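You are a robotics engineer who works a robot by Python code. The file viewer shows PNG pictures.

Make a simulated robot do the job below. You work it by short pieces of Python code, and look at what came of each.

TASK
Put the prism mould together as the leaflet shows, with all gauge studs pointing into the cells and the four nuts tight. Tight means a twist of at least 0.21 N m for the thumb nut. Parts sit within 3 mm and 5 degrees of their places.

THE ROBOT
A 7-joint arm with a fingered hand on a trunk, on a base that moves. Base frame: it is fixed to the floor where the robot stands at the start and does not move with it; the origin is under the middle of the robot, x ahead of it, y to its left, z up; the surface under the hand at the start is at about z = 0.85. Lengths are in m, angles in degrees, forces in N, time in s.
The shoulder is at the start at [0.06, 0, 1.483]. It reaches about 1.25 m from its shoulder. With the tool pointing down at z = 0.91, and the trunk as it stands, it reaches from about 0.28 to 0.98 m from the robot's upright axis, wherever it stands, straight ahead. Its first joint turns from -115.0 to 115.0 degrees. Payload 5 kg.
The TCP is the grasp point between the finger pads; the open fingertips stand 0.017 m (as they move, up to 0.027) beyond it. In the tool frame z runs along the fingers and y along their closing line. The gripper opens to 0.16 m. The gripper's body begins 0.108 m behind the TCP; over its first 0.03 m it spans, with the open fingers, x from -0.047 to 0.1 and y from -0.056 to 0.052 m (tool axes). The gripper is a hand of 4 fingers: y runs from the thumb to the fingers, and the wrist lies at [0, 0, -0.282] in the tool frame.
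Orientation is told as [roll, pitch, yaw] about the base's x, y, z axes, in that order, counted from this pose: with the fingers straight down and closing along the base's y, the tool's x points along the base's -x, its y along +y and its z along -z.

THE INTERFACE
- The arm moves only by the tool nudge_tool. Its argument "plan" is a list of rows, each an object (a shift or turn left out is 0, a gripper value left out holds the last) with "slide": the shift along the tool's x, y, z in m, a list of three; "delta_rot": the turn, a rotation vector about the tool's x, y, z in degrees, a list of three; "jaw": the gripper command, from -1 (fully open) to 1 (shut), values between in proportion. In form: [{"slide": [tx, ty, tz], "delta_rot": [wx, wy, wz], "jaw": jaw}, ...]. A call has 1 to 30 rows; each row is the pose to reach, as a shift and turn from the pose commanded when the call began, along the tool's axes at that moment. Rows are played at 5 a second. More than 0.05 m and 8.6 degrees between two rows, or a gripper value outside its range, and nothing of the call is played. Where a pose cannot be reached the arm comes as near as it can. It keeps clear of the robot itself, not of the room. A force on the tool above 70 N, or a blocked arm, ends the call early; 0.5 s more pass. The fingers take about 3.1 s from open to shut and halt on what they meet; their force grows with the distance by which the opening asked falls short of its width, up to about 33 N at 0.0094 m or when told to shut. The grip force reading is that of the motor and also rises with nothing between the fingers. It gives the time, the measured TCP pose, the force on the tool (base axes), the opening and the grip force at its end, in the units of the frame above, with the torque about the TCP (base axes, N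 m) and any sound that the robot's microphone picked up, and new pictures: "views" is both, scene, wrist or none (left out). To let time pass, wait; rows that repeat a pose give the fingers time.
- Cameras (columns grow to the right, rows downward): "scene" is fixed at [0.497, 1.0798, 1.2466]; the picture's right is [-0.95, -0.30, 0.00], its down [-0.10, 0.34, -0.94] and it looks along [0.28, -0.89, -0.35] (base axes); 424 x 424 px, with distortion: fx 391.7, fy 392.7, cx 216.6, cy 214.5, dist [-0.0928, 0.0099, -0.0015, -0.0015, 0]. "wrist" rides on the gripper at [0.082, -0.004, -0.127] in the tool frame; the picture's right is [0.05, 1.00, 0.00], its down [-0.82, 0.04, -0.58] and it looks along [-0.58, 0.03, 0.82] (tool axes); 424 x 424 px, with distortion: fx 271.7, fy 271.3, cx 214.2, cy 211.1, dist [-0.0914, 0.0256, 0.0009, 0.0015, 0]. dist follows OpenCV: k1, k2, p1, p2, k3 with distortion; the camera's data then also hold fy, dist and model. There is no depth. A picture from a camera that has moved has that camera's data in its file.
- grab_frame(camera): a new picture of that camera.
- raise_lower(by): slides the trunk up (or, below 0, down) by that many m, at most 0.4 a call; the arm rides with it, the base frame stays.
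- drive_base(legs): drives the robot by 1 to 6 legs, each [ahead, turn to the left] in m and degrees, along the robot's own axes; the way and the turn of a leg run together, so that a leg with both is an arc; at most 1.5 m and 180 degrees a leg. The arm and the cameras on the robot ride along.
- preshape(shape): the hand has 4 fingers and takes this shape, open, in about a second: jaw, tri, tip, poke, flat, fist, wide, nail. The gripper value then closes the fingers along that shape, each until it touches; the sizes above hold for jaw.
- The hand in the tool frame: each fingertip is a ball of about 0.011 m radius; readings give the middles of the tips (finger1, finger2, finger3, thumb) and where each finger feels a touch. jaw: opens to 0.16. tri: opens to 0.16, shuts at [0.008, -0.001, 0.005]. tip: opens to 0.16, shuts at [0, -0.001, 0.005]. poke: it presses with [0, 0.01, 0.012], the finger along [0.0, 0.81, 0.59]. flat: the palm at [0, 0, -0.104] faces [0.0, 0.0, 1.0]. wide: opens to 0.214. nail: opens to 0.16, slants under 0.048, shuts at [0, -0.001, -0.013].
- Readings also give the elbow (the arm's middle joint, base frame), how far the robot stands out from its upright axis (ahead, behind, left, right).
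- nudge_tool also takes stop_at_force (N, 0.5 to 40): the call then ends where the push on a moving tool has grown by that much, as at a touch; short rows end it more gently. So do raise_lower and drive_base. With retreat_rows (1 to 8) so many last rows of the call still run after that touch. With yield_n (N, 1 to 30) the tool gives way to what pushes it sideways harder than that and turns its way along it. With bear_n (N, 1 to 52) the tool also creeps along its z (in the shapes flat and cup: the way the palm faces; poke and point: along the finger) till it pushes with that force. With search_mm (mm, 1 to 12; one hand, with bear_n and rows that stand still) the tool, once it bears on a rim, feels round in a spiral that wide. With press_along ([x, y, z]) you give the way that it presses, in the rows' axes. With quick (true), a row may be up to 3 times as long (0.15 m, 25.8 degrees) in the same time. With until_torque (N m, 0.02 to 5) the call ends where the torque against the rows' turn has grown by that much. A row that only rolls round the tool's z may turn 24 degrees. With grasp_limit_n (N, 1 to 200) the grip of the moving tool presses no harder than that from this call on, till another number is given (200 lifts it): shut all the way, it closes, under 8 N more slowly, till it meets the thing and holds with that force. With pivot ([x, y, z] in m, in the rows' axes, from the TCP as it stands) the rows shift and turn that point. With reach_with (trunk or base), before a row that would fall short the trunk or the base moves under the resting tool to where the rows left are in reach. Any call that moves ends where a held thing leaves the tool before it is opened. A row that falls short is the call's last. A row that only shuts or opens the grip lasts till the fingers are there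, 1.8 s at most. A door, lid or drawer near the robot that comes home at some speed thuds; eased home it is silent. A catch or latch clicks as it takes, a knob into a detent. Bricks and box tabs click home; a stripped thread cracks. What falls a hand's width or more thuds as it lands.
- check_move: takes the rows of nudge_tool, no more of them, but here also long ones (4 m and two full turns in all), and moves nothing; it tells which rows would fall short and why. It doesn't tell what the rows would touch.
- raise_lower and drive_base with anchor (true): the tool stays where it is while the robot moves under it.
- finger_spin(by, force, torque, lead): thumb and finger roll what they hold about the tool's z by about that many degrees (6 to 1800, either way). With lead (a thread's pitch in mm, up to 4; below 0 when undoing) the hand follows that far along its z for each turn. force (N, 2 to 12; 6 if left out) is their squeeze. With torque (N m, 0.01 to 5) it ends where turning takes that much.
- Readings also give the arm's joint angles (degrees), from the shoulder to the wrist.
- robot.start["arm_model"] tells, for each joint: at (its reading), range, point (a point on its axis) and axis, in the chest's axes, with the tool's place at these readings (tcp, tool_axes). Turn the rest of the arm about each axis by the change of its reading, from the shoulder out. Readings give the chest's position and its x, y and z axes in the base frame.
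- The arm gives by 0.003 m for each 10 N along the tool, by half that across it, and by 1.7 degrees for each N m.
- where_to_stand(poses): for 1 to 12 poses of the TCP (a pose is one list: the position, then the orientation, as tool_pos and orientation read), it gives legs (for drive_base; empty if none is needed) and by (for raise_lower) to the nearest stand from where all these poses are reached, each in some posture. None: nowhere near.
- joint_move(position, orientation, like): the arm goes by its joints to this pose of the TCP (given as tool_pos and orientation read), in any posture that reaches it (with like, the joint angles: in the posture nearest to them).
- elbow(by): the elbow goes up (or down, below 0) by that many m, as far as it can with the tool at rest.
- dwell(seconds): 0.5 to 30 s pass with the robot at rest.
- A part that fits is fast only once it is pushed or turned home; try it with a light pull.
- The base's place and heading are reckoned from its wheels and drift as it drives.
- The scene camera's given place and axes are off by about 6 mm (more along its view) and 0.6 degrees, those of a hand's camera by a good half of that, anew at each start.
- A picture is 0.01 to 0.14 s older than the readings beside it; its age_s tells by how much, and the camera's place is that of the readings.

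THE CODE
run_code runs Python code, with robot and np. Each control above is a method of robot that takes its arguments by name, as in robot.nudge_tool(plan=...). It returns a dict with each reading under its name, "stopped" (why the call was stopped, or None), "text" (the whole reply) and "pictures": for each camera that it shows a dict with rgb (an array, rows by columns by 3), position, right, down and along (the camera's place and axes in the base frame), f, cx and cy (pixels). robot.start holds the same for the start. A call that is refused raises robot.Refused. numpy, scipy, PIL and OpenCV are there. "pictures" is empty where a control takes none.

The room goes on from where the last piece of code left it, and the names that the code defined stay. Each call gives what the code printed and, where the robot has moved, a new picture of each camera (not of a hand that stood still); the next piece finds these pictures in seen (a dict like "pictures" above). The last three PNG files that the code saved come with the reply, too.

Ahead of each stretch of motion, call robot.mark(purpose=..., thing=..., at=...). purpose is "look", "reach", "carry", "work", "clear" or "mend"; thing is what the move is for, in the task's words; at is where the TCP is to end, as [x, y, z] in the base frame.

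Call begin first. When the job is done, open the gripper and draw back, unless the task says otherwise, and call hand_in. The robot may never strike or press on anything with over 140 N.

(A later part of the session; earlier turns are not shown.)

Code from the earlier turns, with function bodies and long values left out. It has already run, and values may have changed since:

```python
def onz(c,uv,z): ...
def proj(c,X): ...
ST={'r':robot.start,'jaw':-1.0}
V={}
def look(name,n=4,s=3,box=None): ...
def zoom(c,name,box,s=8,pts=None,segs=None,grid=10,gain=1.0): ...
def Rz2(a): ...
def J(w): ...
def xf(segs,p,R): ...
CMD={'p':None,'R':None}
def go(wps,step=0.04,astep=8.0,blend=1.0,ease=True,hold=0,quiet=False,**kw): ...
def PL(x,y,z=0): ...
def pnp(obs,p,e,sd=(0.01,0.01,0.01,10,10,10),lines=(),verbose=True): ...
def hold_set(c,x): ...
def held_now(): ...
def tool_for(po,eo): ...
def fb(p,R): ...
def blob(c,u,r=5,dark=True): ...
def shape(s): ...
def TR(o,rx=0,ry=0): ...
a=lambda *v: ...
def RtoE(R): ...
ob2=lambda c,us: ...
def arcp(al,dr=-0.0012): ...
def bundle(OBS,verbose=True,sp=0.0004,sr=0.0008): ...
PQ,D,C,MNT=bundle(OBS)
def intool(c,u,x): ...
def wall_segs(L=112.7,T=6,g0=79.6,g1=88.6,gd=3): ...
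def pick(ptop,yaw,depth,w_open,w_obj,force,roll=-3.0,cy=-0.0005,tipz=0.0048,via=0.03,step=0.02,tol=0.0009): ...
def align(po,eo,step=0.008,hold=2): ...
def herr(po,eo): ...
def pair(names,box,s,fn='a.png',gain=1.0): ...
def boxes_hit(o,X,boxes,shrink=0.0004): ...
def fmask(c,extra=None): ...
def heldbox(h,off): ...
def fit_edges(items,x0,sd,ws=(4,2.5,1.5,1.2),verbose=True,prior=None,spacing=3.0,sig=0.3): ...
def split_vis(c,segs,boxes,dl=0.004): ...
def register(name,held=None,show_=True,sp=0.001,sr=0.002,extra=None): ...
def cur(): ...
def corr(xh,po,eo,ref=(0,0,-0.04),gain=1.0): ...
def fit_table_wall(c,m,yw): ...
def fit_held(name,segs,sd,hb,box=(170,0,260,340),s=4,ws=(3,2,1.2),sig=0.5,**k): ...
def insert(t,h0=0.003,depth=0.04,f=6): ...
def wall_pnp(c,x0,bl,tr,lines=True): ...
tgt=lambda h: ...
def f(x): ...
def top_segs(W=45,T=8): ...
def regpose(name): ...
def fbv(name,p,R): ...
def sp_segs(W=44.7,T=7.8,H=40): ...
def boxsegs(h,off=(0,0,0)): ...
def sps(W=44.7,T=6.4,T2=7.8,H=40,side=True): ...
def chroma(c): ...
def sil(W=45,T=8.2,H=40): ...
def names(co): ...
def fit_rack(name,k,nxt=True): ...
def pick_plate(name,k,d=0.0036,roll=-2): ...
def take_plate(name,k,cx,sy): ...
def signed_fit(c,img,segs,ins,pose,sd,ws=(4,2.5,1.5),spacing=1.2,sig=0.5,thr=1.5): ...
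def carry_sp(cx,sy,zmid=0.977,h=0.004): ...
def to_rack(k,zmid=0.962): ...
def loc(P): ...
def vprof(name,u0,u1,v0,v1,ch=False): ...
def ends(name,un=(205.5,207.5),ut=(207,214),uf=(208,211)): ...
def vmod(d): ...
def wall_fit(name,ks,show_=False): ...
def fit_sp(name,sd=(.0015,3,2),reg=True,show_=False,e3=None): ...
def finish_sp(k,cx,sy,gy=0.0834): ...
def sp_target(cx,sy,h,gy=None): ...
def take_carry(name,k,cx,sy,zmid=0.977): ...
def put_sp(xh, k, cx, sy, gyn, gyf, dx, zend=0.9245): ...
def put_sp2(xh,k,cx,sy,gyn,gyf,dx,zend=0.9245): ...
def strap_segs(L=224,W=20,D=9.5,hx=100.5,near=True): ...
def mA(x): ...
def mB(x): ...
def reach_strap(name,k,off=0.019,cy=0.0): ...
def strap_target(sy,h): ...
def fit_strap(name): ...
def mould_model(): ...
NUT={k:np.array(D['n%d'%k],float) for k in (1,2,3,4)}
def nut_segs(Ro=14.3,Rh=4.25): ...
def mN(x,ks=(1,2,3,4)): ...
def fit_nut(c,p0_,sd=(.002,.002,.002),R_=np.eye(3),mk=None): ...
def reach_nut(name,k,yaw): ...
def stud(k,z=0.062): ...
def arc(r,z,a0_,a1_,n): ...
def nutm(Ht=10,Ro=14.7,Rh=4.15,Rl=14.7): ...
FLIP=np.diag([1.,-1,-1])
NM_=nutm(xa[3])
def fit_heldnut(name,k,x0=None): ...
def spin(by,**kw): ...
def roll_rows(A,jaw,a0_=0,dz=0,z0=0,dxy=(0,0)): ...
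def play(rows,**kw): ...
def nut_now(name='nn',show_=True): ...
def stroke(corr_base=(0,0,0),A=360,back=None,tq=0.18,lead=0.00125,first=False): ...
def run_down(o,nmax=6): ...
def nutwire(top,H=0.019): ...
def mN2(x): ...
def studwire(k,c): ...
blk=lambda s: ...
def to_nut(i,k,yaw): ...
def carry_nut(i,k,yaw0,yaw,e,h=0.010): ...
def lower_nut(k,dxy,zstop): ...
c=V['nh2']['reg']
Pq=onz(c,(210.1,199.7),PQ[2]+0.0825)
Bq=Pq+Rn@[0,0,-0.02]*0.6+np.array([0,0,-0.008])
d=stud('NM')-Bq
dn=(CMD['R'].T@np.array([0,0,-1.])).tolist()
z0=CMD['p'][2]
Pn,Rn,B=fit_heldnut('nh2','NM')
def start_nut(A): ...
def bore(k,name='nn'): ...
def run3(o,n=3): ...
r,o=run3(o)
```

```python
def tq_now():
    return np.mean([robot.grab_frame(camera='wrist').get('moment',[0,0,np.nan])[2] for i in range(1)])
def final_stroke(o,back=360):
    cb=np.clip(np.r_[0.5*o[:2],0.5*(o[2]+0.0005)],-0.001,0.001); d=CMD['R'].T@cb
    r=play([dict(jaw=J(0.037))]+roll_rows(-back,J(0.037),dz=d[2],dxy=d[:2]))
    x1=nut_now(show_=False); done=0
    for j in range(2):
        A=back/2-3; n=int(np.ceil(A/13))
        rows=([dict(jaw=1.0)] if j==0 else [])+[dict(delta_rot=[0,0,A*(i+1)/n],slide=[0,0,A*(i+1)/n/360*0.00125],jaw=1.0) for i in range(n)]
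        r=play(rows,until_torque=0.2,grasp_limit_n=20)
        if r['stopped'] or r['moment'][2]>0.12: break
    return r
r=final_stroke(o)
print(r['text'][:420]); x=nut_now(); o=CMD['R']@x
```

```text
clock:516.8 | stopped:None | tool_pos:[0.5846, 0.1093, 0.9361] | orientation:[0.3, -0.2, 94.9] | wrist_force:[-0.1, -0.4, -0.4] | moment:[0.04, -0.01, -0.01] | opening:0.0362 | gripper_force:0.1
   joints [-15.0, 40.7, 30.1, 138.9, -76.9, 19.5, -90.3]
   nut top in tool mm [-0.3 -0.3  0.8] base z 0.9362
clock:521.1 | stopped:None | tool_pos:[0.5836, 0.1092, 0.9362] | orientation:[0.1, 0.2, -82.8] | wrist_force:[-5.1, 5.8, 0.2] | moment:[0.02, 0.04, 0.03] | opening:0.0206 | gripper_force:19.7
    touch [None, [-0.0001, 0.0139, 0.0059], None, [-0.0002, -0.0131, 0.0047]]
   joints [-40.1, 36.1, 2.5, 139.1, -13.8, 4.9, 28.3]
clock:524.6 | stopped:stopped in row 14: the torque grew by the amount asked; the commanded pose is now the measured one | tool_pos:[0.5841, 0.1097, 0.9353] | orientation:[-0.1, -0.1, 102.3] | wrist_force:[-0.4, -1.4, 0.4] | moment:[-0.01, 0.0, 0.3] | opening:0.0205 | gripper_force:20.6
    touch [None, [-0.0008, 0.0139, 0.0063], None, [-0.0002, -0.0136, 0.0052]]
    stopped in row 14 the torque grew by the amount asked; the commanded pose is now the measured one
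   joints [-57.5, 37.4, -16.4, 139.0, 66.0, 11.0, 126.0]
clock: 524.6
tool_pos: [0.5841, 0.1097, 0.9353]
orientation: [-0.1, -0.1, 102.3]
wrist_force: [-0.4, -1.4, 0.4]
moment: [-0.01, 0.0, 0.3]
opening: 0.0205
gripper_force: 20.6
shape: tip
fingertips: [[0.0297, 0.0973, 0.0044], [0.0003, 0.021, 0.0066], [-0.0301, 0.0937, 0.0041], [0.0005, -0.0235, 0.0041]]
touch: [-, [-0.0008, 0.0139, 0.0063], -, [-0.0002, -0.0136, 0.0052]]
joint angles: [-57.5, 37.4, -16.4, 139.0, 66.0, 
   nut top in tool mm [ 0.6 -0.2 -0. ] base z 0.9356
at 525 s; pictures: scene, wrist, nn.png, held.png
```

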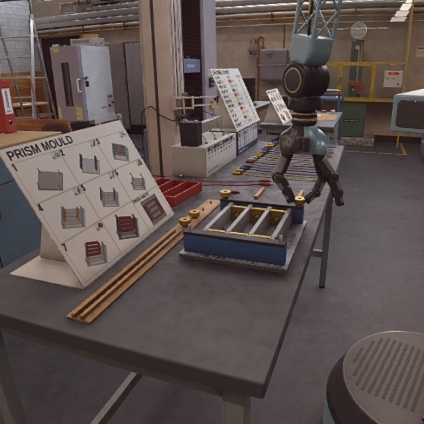

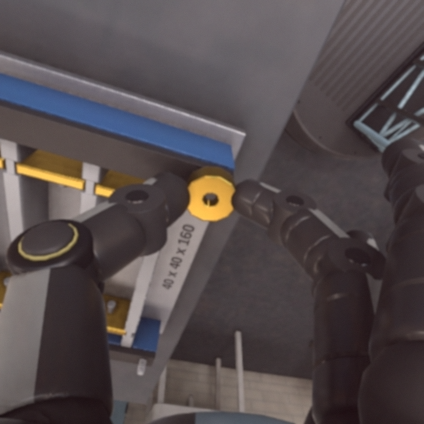

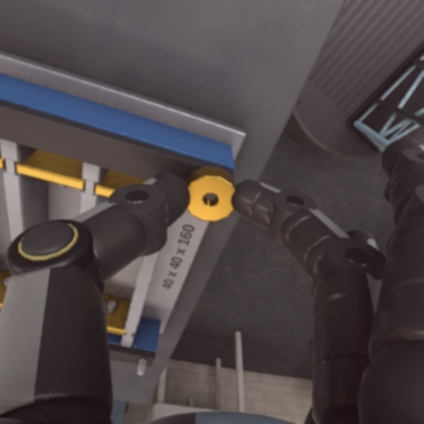

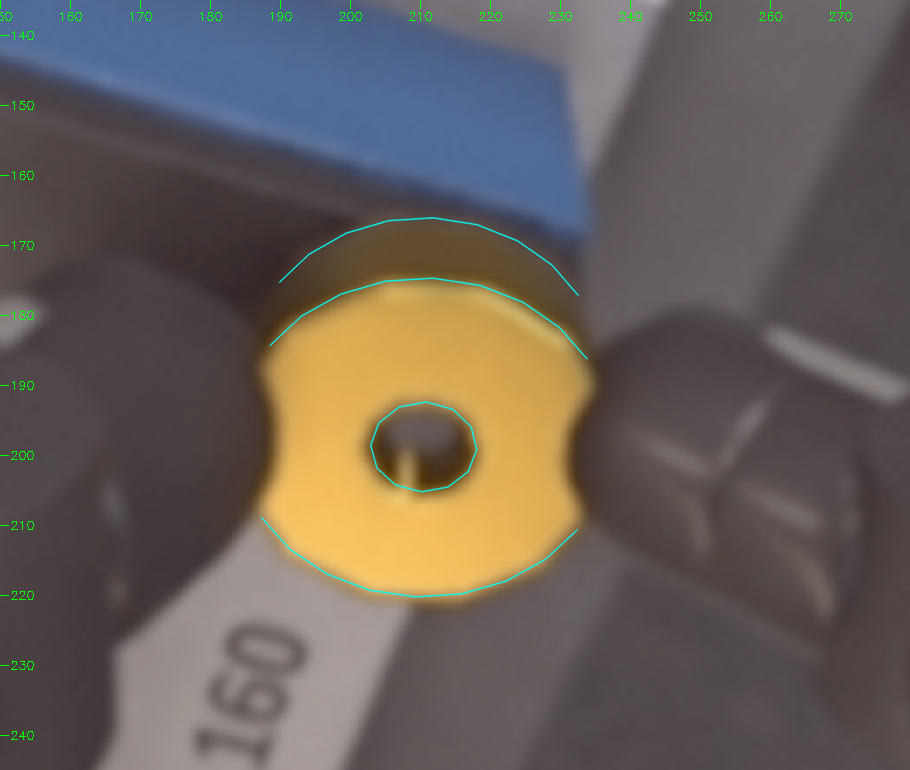

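```python
c=to_nut(3,2,-200); NUT[2][2]=0.877
e=reach_nut('na',2,-200)
if abs(e[0])<0.002 and abs(e[1]+0.0018)<0.002 and np.linalg.norm(ST['r']['wrist_force'])<2.5:
    r=carry_nut(3,'NP',-200,-82,e)
    Pn,Rn,B=fit_heldnut('nh','NP'); print('top',loc(Pn))
```

```text
clock:529.1 | stopped:None | tool_pos:[0.8669, 0.1201, 0.9044] | orientation:[-0.2, -0.2, 159.3] | wrist_force:[0.5, -0.3, 0.5] | moment:[0.0, -0.02, -0.01] | opening:0.0414 | gripper_force:0.0
register na shift mm (mould axes) [-1.51 -1.65 -0.25] rot deg [0.01 0.01 0.11] n 617 mad 0.22
nut 2 [0.8648 0.1227 0.8772] -> [0.8668 0.1221 0.8777]
[-0.1, 0.8, 0.3] None [[0.0299, 0.1237, -0.0151], [-0.0003, 0.0308, 0.006], [-0.0299, 0.125, -0.0157], [0.0003, -0.0332, 0.0038]]
nut top in tool frame mm [-0.  -1.4 -0.7] [0.8659 0.1242 0.8768]
clock:532.1 | stopped:None | tool_pos:[0.8652, 0.1218, 0.8767] | orientation:[0.1, 0.2, 159.9] | wrist_force:[-0.6, 0.6, 0.3] | moment:[0.01, 0.01, 0.0] | opening:0.0233 | gripper_force:10.3
    mean force [-0.08, -0.01, -0.11]
    touch [None, [0.0009, 0.0135, 0.007], None, [-0.0016, -0.0142, 0.0039]]
clock:537.2 | stopped:None | tool_pos:[0.6021, 0.3474, 0.9571] | orientation:[-0.1, 0.1, -82.5] | wrist_force:[0.6, -0.4, -1.2] | moment:[0.03, -0.01, 0.01] | opening:0.0233 | gripper_force:9.8
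    touch [None, [0.0014, 0.0139, 0.0056], None, [-0.0009, -0.0138, 0.0038]]
[180.0, -270.0] [-62.8, 39.5, 2.4, 119.1, -3.7, 21.3, 40.4]
register nh shift mm (mould axes) [ 0.21 -0.85 -1.14] rot deg [-0.02 -0.03  0.02] n 748 mad 0.22
nut in tool [ 0.43 -0.42 -2.64  2.16 -2.44] axis [ 0.043 -0.04   0.998] bottom [-97.2 120.4  73.4] stud model [-100.4  118.6   62. ]
top [-96.3 119.7  92.4]
at 537 s; pictures: scene, wrist, t2.png, t3.png, held.png
```

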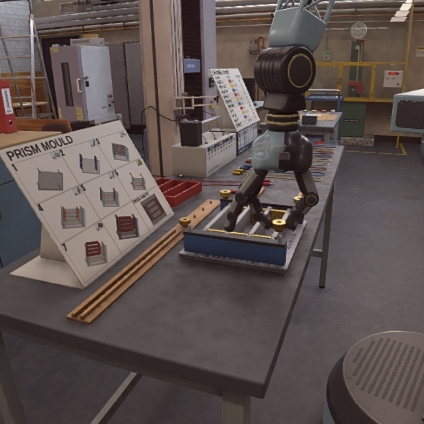

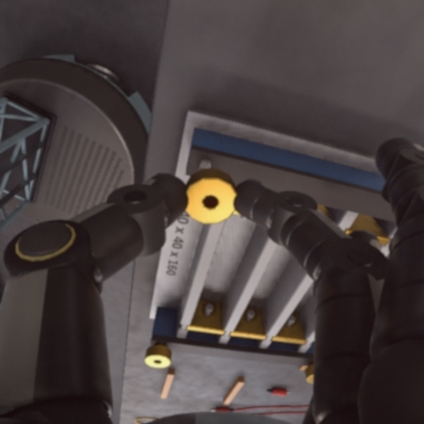

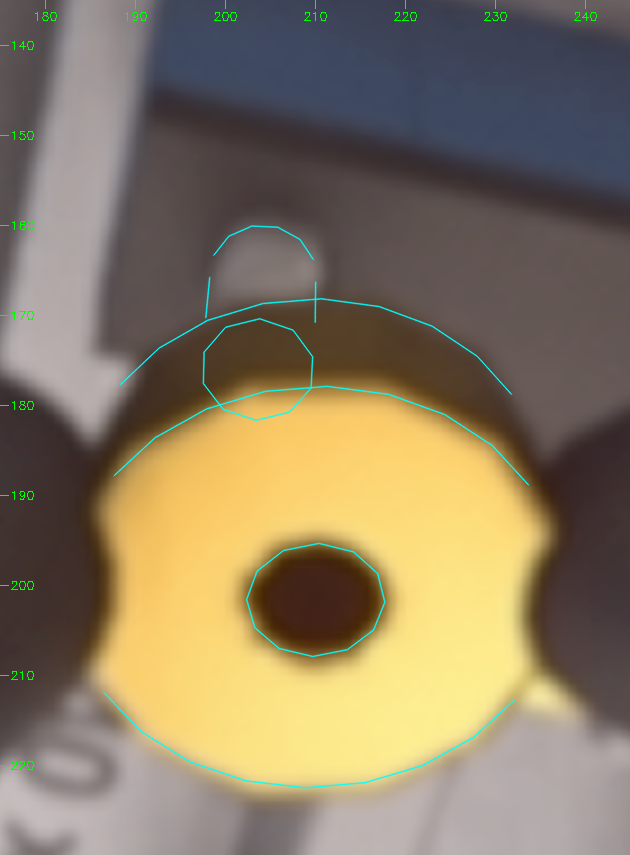

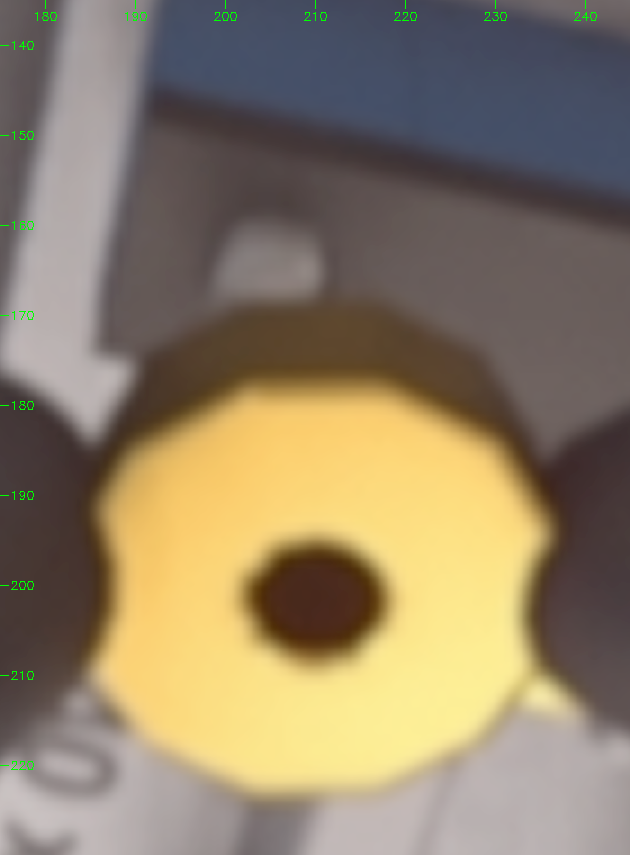

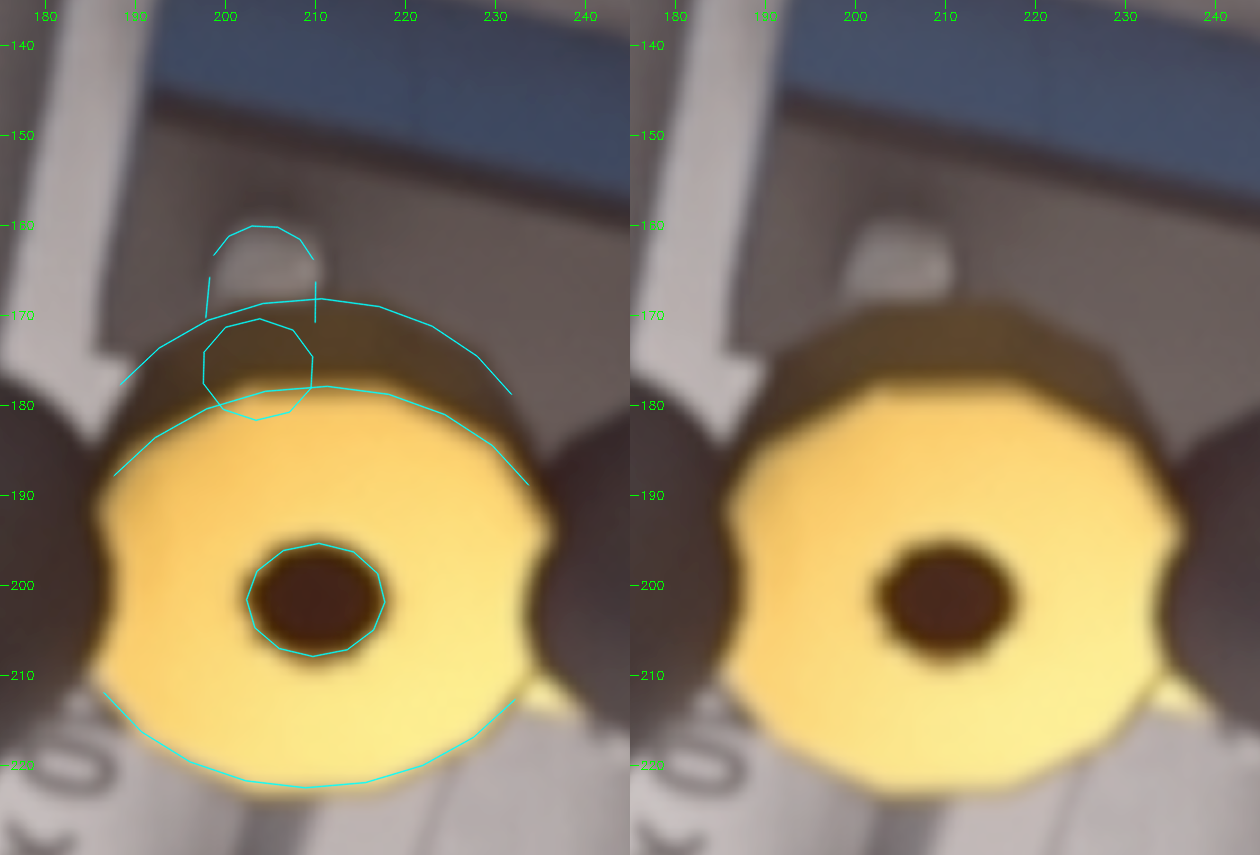

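```python
def lower_nut(k,dxy):
    pt=CMD['p']+Rz2(PQ[3])@a(dxy[0],dxy[1],0)
    r=go([dict(p=np.r_[pt[:2],0.9515],n=3),dict(d=a(0,0,-6),step=0.002),dict(d=a(0,0,-9),step=0.003)],stop_at_force=3)
    look('nh2',s=1); Pn,Rn,B=fit_heldnut('nh2',k); print('top',loc(Pn)); return r,Pn,Rn
r,Pn,Rn=lower_nut('NP',(-3.2,-0.2))
```

```text
clock:539.9 | stopped:stopped in row 10: the force on the tool changed by as much as was asked; the commanded pose now lies on the row's line, as far along as the tool got | tool_pos:[0.5994, 0.3466, 0.9391] | orientation:[0.1, 0.2, -82.6] | wrist_force:[-0.9, -1.8, -1.0] | moment:[-0.03, -0.05, 0.0] | opening:0.0233 | gripper_force:10.4
    touch [None, [0.0008, 0.0137, 0.0058], None, [-0.0011, -0.0141, 0.004]]
    stopped in row 10 the force on the tool changed by as much as was asked; the commanded pose now lies on the row's line, as far along as the tool got
register nh2 shift mm (mould axes) [-0.41  0.4  -1.18] rot deg [-0.04  0.01  0.02] n 670 mad 0.29
nut in tool [-0.2  -0.65 -1.9   0.5  -1.13] axis [ 0.012 -0.021  1.   ] bottom [-100.3  119.2   53.3] stud model [-100.4  118.6   62. ]
top [-100.1  118.8   72.3]
at 540 s; pictures: scene, wrist, t2.png, t3.png, held.png
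```

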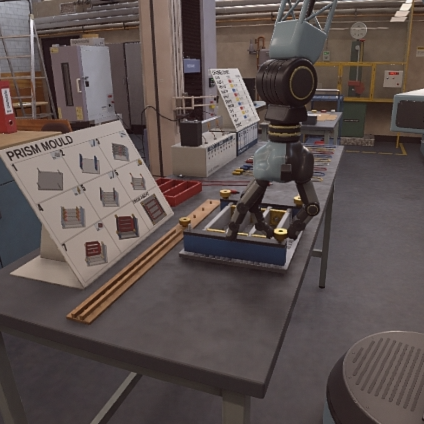

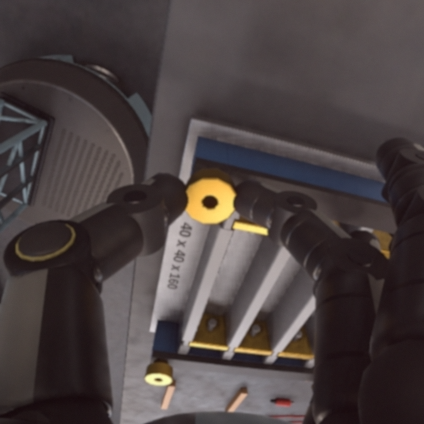

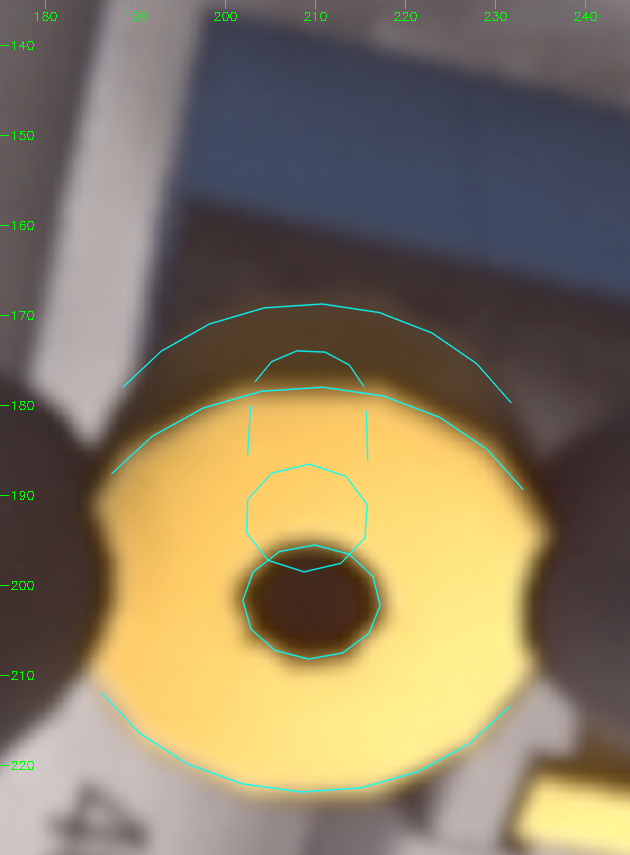

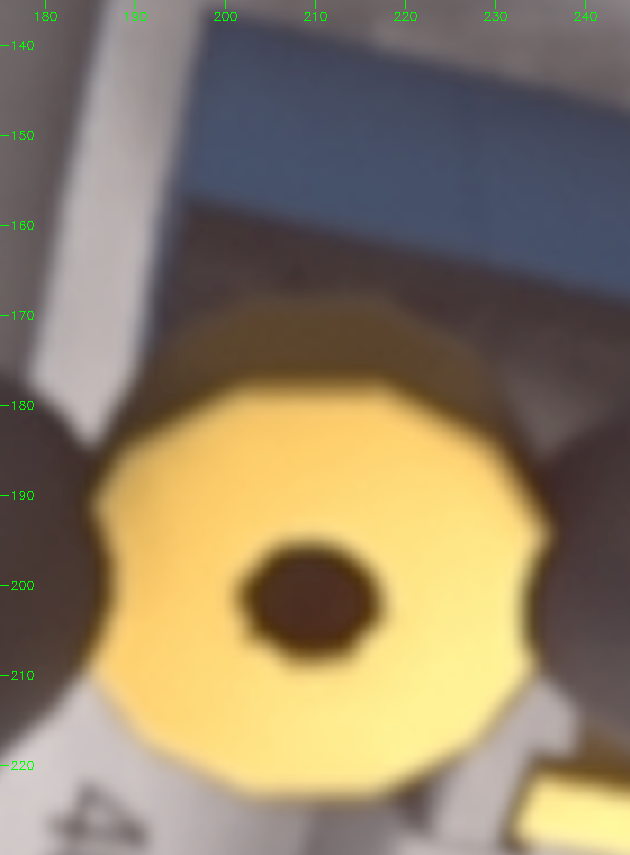

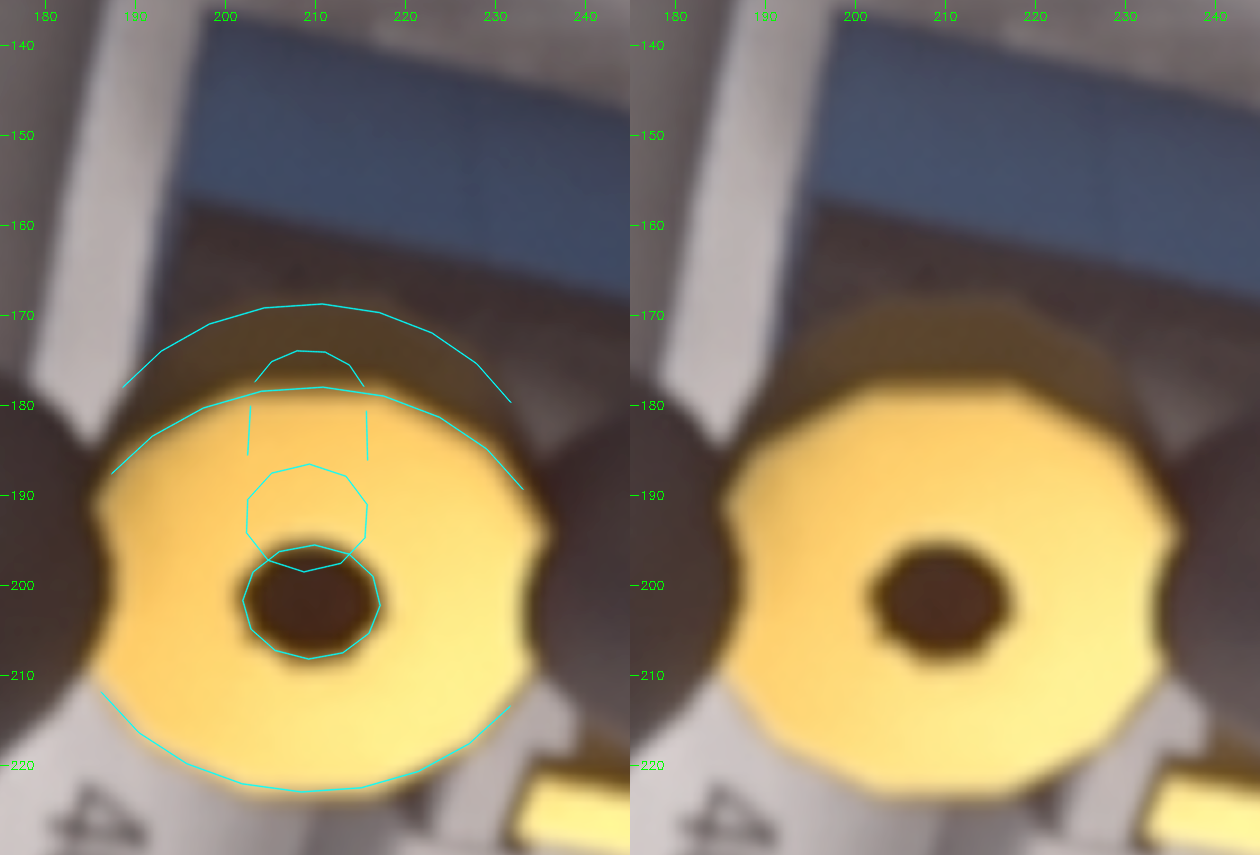

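```python
robot.mark(purpose='work',thing='thumb nut 3',at=(stud('NP')+[0,0,0.006]).tolist())
def run3(o,n=3,A=370):
    for i in range(n):
        cb=np.clip(np.r_[0.5*o[:2],0.5*(o[2]+0.0005)],-0.001,0.001)
        r,o=stroke(cb,A=A)
        if r['stopped'] or abs(r['moment'][2])>0.1: print('torque',r['moment']); break
    return r,o
r,o=start_nut(150)
if not r['stopped'] and abs(r['moment'][2])<0.08:
    r,o=run3(o); bore('NP')
```

```text
clock:542.8 | stopped:None | tool_pos:[0.6, 0.3462, 0.9373] | orientation:[-0.1, -0.1, 127.3] | wrist_force:[0.8, -3.8, 0.6] | moment:[-0.04, 0.04, 0.04] | opening:0.0233 | gripper_force:9.3
    touch [None, [0.0, 0.015, 0.0057], None, [0.0, -0.0126, 0.0043]]
   joints [-89.8, 46.2, -30.0, 119.1, 50.6, 27.9, 143.3]
   nut top in tool mm [ 1.4  0.6 -3.2] base z 0.9394
clock:548.8 | stopped:None | tool_pos:[0.5989, 0.3477, 0.9371] | orientation:[0.2, 0.1, 137.9] | wrist_force:[-0.1, 0.3, -0.4] | moment:[0.01, -0.03, 0.04] | opening:0.0359 | gripper_force:0.0
   joints [-28.1, 53.9, 46.1, 118.8, -66.8, 39.4, -127.7]
   nut top in tool mm [ 1.3  0.9 -3.2] base z 0.9399
clock:553.8 | stopped:None | tool_pos:[0.5996, 0.3452, 0.9361] | orientation:[-0.2, -0.1, 127.1] | wrist_force:[-1.0, -1.7, -0.1] | moment:[-0.03, 0.03, 0.05] | opening:0.0246 | gripper_force:8.8
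    touch [None, [0.0008, 0.014, 0.0063], None, [-0.0008, -0.0134, 0.004]]
   joints [-89.6, 46.3, -29.7, 119.1, 50.4, 27.8, 143.8]
   nut top in tool mm [ 1.3  0.3 -3.7] base z 0.9401
   offsets (nut - tcp, base mm) [ 0.4 -1.5  3.2] [ 0.5 -1.2  3.7]
clock:558.7 | stopped:None | tool_pos:[0.6003, 0.3445, 0.9374] | orientation:[0.1, 0.2, 137.8] | wrist_force:[1.0, -0.2, -0.2] | moment:[0.02, -0.03, -0.03] | opening:0.0371 | gripper_force:0.1
   joints [-27.4, 54.3, 46.8, 119.0, -68.2, 39.9, -126.5]
   nut top in tool mm [ 0.4 -0.  -2.3] base z 0.9401
clock:563.7 | stopped:None | tool_pos:[0.599, 0.3448, 0.9361] | orientation:[0.0, -0.3, 127.1] | wrist_force:[-1.7, -0.2, 0.8] | moment:[0.01, 0.0, 0.04] | opening:0.0254 | gripper_force:8.8
    touch [None, [0.0, 0.0143, 0.0059], None, [0.0004, -0.0142, 0.0046]]
   joints [-89.3, 46.4, -29.6, 119.1, 50.7, 27.9, 143.3]
   nut top in tool mm [ 0.7 -0.  -1.9] base z 0.9368
   offsets (nut - tcp, base mm) [ 0.3 -0.2  2.3] [ 0.4 -0.5  1.9]
clock:568.7 | stopped:None | tool_pos:[0.5994, 0.3464, 0.9366] | orientation:[0.0, 0.1, 137.7] | wrist_force:[-0.3, 0.2, 0.4] | moment:[-0.01, -0.04, 0.03] | opening:0.0373 | gripper_force:0.1
   joints [-27.6, 54.1, 46.6, 119.0, -67.8, 39.6, -126.6]
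   nut top in tool mm [ 0.6  0.1 -1.2] base z 0.937
clock:573.7 | stopped:None | tool_pos:[0.6005, 0.3459, 0.9352] | orientation:[0.0, 0.0, 127.0] | wrist_force:[-2.6, -0.7, 0.0] | moment:[-0.03, 0.06, 0.03] | opening:0.0249 | gripper_force:9.2
    touch [None, [0.0002, 0.0143, 0.0058], None, [-0.0003, -0.0131, 0.0037]]
   joints [-88.8, 46.1, -28.7, 119.0, 48.8, 27.4, 145.1]
   nut top in tool mm [ 1.1  0.2 -0.9] base z 0.9352
   offsets (nut - tcp, base mm) [ 0.4 -0.5  1.2] [ 0.5 -1.   0.9]
register nn shift mm (mould axes) [-0.68 -0.1   0.4 ] rot deg [ 0.05 -0.09  0.11] n 537 mad 0.26
nut top over plate by ray [1.7213 0.0668]
at 574 s; pictures: scene, wrist, nn.png, held.png, bore.png
```

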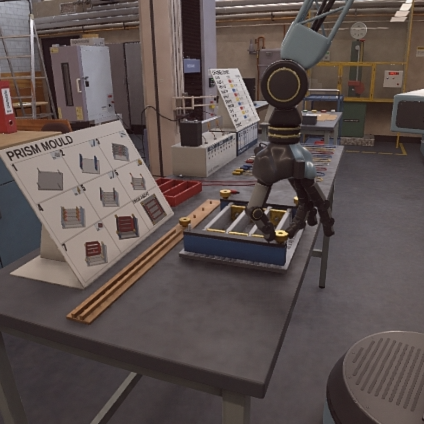

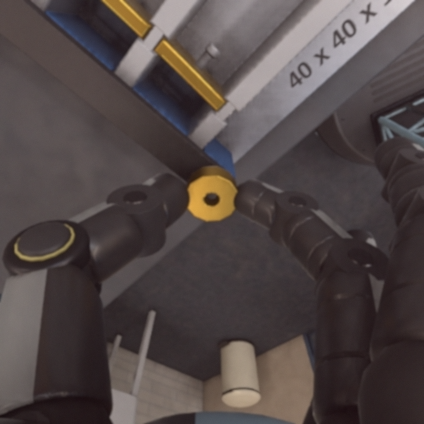

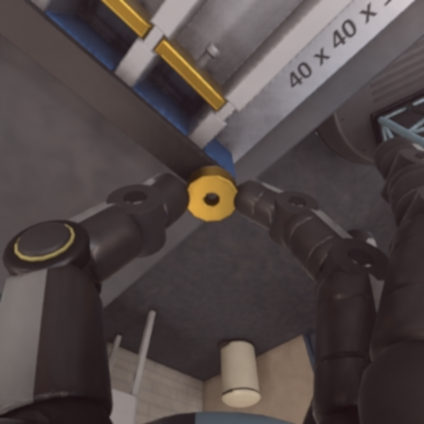

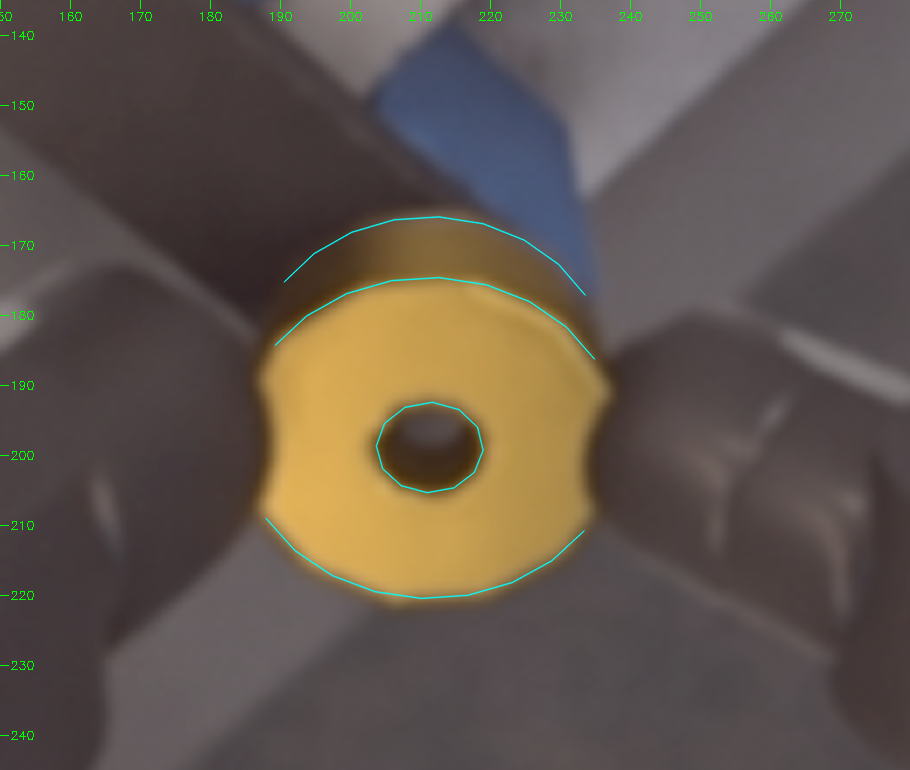

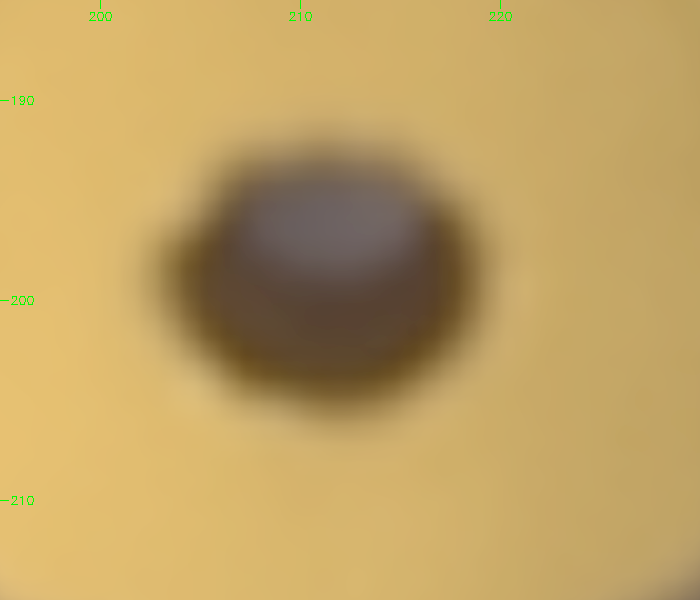

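```python
def final_stroke(o,back=372):
    cb=np.clip(np.r_[0.5*o[:2],0.5*(o[2]+0.0005)],-0.001,0.001); d=CMD['R'].T@cb
    r=play([dict(jaw=J(0.037))]+roll_rows(-back,J(0.037),dz=d[2],dxy=d[:2]))
    r=play([dict(jaw=1.0)]+roll_rows(200,1.0,dz=200/360*0.00125),grasp_limit_n=9)
    if r['moment'][2]<0.1:
        A=back-200; n=int(np.ceil(A/12))
        r=play([dict(delta_rot=[0,0,A*(i+1)/n],slide=[0,0,A*(i+1)/n/360*0.00125],jaw=1.0) for i in range(n)],until_torque=0.2,grasp_limit_n=20)
    return r
r=final_stroke(o)
x=nut_now(); o=CMD['R']@x; print(r.get("joints allow a turn about the tool's z of"))
```

```text
clock:578.9 | stopped:None | tool_pos:[0.6013, 0.3442, 0.9356] | orientation:[0.1, 0.2, 139.8] | wrist_force:[-0.3, 0.3, -0.2] | moment:[0.03, 0.03, 0.02] | opening:0.0371 | gripper_force:0.1
   joints [-26.8, 54.8, 47.5, 118.9, -68.4, 40.5, -128.6]
clock:582.4 | stopped:None | tool_pos:[0.5982, 0.3462, 0.9357] | orientation:[-0.2, 0.0, -60.8] | wrist_force:[-3.6, 1.3, 0.1] | moment:[0.01, 0.01, 0.02] | opening:0.0243 | gripper_force:9.1
    touch [None, [0.0005, 0.0121, 0.0062], None, [-0.001, -0.0154, 0.0041]]
   joints [-58.9, 42.2, 7.3, 118.8, -14.3, 19.9, 28.2]
clock:585.7 | stopped:stopped in row 14: the torque grew by the amount asked; the commanded pose is now the measured one | tool_pos:[0.599, 0.3454, 0.9355] | orientation:[-0.1, -0.1, 150.0] | wrist_force:[-1.2, -1.0, -0.6] | moment:[-0.05, 0.03, 0.06] | opening:0.0226 | gripper_force:20.1
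    touch [None, [0.0, 0.014, 0.0057], None, [0.0009, -0.0138, 0.0055]]
    stopped in row 14 the torque grew by the amount asked; the commanded pose is now the measured one
   joints [-84.5, 44.6, -23.6, 119.1, 42.5, 24.8, 127.1]
   nut top in tool mm [ 0.1 -0.5  0.1] base z 0.9354
[60.0, -360.0]
at 586 s; pictures: scene, wrist, nn.png, held.png
```

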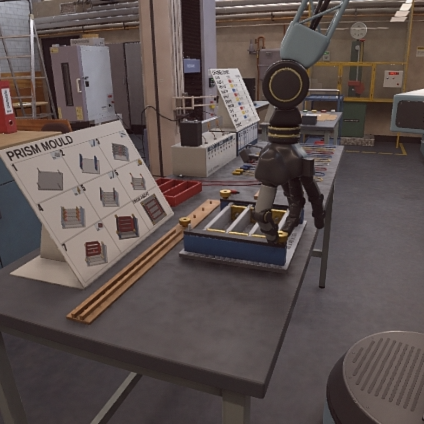

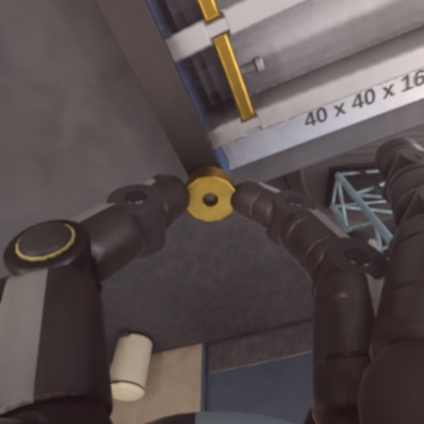

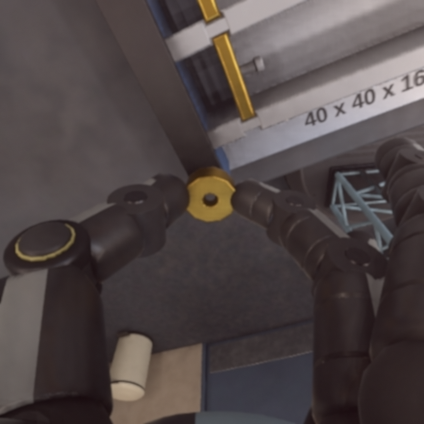

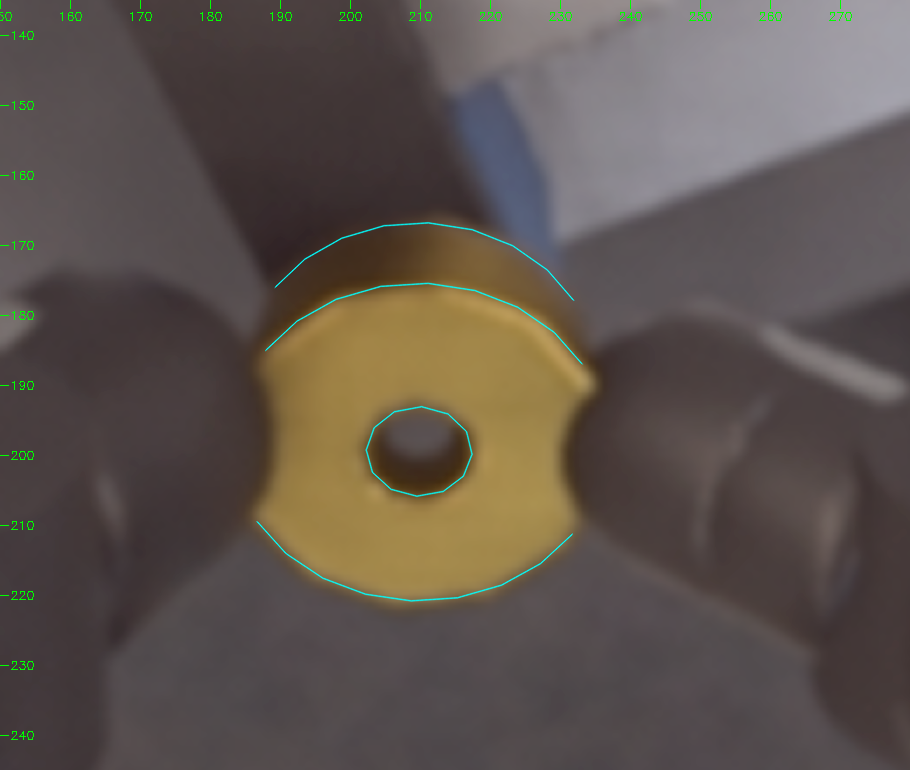

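```python
def snug(tq=0.33,A=36):
    t0=ST['r']['moment'][2]; n=int(A/2)
    r=play([dict(delta_rot=[0,0,2.0*(i+1)],jaw=1.0) for i in range(n)],until_torque=float(max(0.05,tq-max(t0,0))),grasp_limit_n=22)
    return r
r=snug()
```

```text
clock:587.1 | stopped:stopped in row 4: the torque grew by the amount asked; the commanded pose is now the measured one | tool_pos:[0.599, 0.3457, 0.9352] | orientation:[0.5, 0.0, 144.6] | wrist_force:[1.1, -1.3, 0.1] | moment:[-0.06, 0.02, 0.26] | opening:0.0234 | gripper_force:21.9
    touch [None, [-0.0011, 0.0136, 0.0061], None, [0.0009, -0.0142, 0.0041]]
    stopped in row 4 the torque grew by the amount asked; the commanded pose is now the measured one
   joints [-86.1, 45.2, -25.4, 118.7, 43.7, 26.1, 131.9]
at 587 s; pictures: scene, wrist
```

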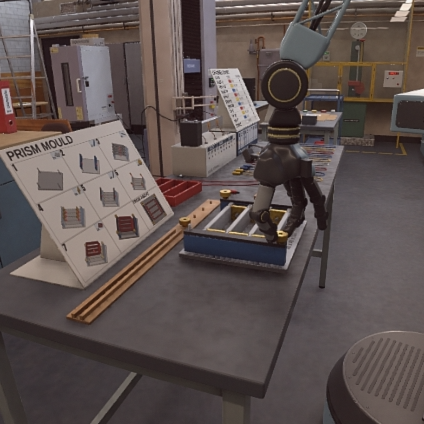

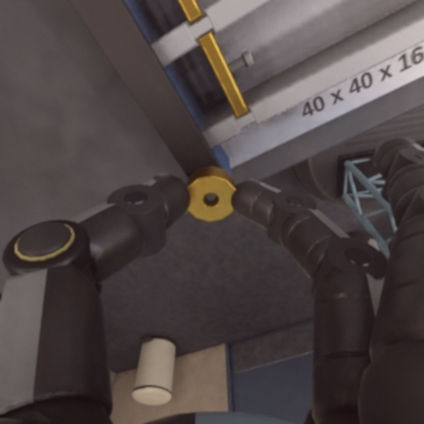

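```python
c=to_nut(4,1,-190); NUT[1][2]=0.8775
e=reach_nut('na',1,-190)
if abs(e[0])<0.002 and abs(e[1]+0.0018)<0.002 and np.linalg.norm(ST['r']['wrist_force'])<2.5:
    r=carry_nut(4,'FP',-190,-92,e)
    Pn,Rn,B=fit_heldnut('nh','FP'); print('top',loc(Pn))
```

```text
clock:592.2 | stopped:None | tool_pos:[0.8662, 0.1817, 0.9039] | orientation:[-0.2, 0.1, 169.4] | wrist_force:[-1.0, -0.4, -0.1] | moment:[0.04, -0.01, 0.01] | opening:0.0413 | gripper_force:0.0
register na shift mm (mould axes) [-0.5   0.08 -1.2 ] rot deg [0.05 0.01 0.02] n 656 mad 0.19
nut 1 [0.8682 0.1851 0.8772] -> [0.8707 0.1855 0.8774]
[0.3, -0.2, -0.2] None [[0.0302, 0.1249, -0.0155], [-0.0004, 0.0315, 0.0077], [-0.0298, 0.1252, -0.0145], [0.0006, -0.0327, 0.0041]]
nut top in tool frame mm [-1.  -0.4  0.8] [0.8695 0.1851 0.878 ]
clock:595.2 | stopped:None | tool_pos:[0.8711, 0.1841, 0.8777] | orientation:[0.0, 0.3, 169.9] | wrist_force:[0.8, 0.3, 0.8] | moment:[-0.01, 0.01, 0.02] | opening:0.0245 | gripper_force:10.1
    mean force [-0.01, -0.25, 0.06]
    touch [None, [0.0008, 0.0151, 0.0064], None, [-0.0024, -0.015, 0.0045]]
clock:599.7 | stopped:None | tool_pos:[0.8007, 0.3322, 0.9551] | orientation:[0.0, 0.3, -92.6] | wrist_force:[0.1, -0.2, -0.8] | moment:[-0.03, -0.01, -0.03] | opening:0.0244 | gripper_force:9.6
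    touch [None, [0.0014, 0.0157, 0.0058], None, [-0.0018, -0.0152, 0.0036]]
[180.0, -250.0] [-53.1, 48.9, -0.6, 96.0, 1.1, 34.8, 34.0]
register nh shift mm (mould axes) [ 0.75  1.68 -0.82] rot deg [-0.   -0.    0.09] n 570 mad 0.18
nut in tool [-0.01 -0.63 -2.22  1.07 -2.03] axis [ 0.014 -0.04   0.999] bottom [101.1 119.3  72.1] stud model [100.4 118.6  62. ]
top [101.4 118.5  91.1]
at 600 s; pictures: scene, wrist, t2.png, t3.png, held.png
```

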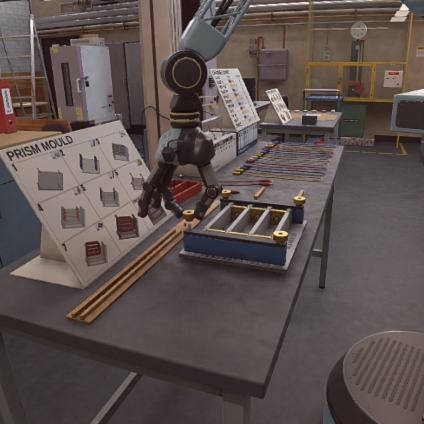

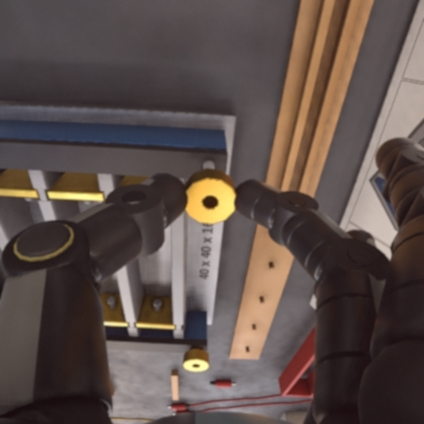

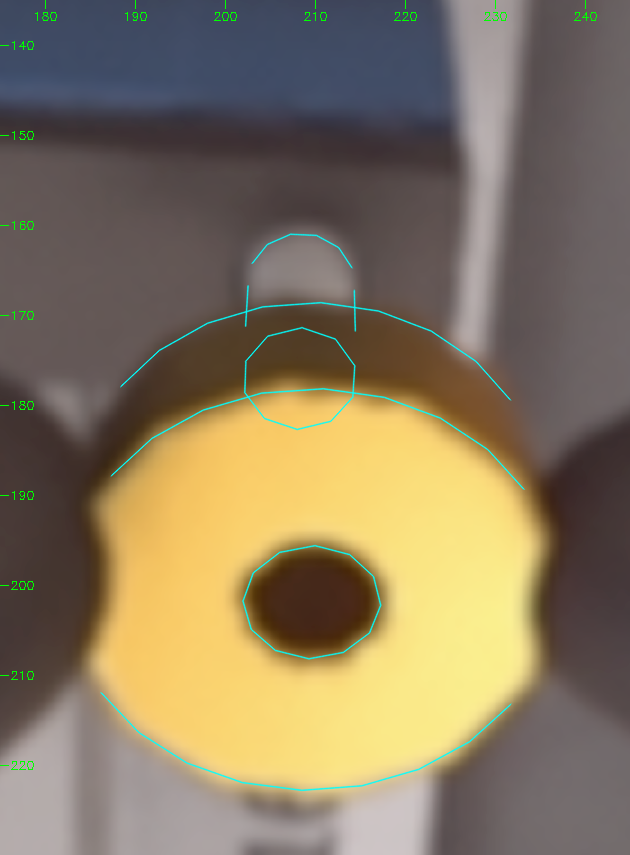

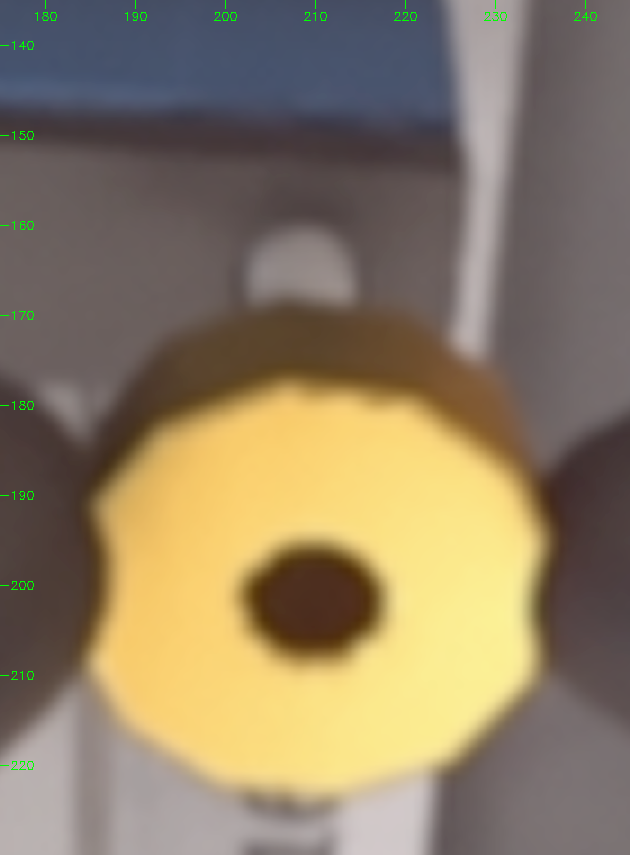

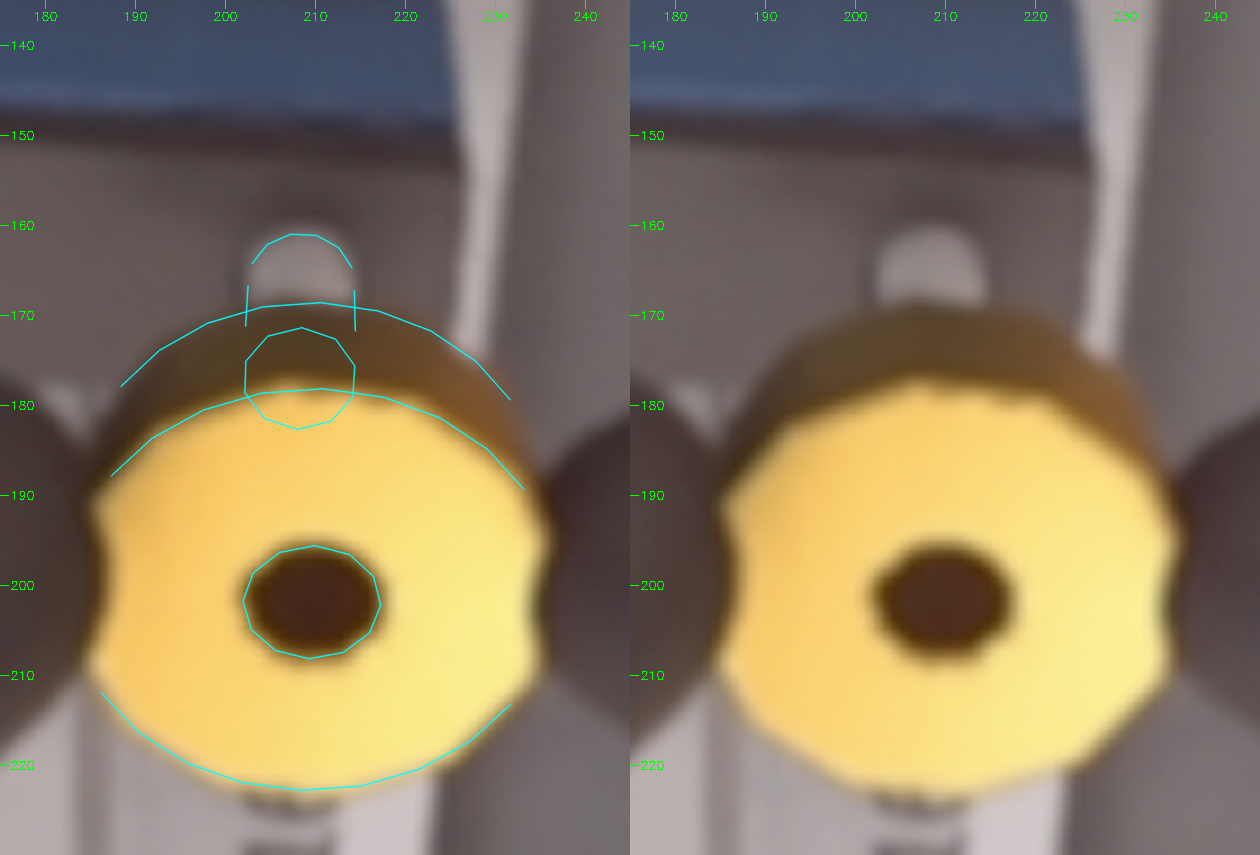

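```python
r,Pn,Rn=lower_nut('FP',(-0.8,0.9))
```

```text
clock:602.3 | stopped:stopped in row 10: the force on the tool changed by as much as was asked; the commanded pose now lies on the row's line, as far along as the tool got | tool_pos:[0.7996, 0.3337, 0.9389] | orientation:[0.2, 0.3, -92.6] | wrist_force:[-1.9, 2.1, -0.8] | moment:[0.02, -0.01, -0.02] | opening:0.0245 | gripper_force:10.2
    touch [None, [0.0011, 0.0126, 0.0058], None, [-0.0023, -0.0153, 0.0039]]
    stopped in row 10 the force on the tool changed by as much as was asked; the commanded pose now lies on the row's line, as far along as the tool got
register nh2 shift mm (mould axes) [ 1.19  1.57 -1.56] rot deg [ 0.02 -0.06  0.05] n 496 mad 0.2
nut in tool [ 1.03 -1.41 -2.63  0.65 -1.96] axis [ 0.007 -0.04   0.999] bottom [100.3 121.8  55.2] stud model [100.4 118.6  62. ]
top [100.5 121.1  74.2]
at 602 s; pictures: scene, wrist, t2.png, t3.png, held.png
```

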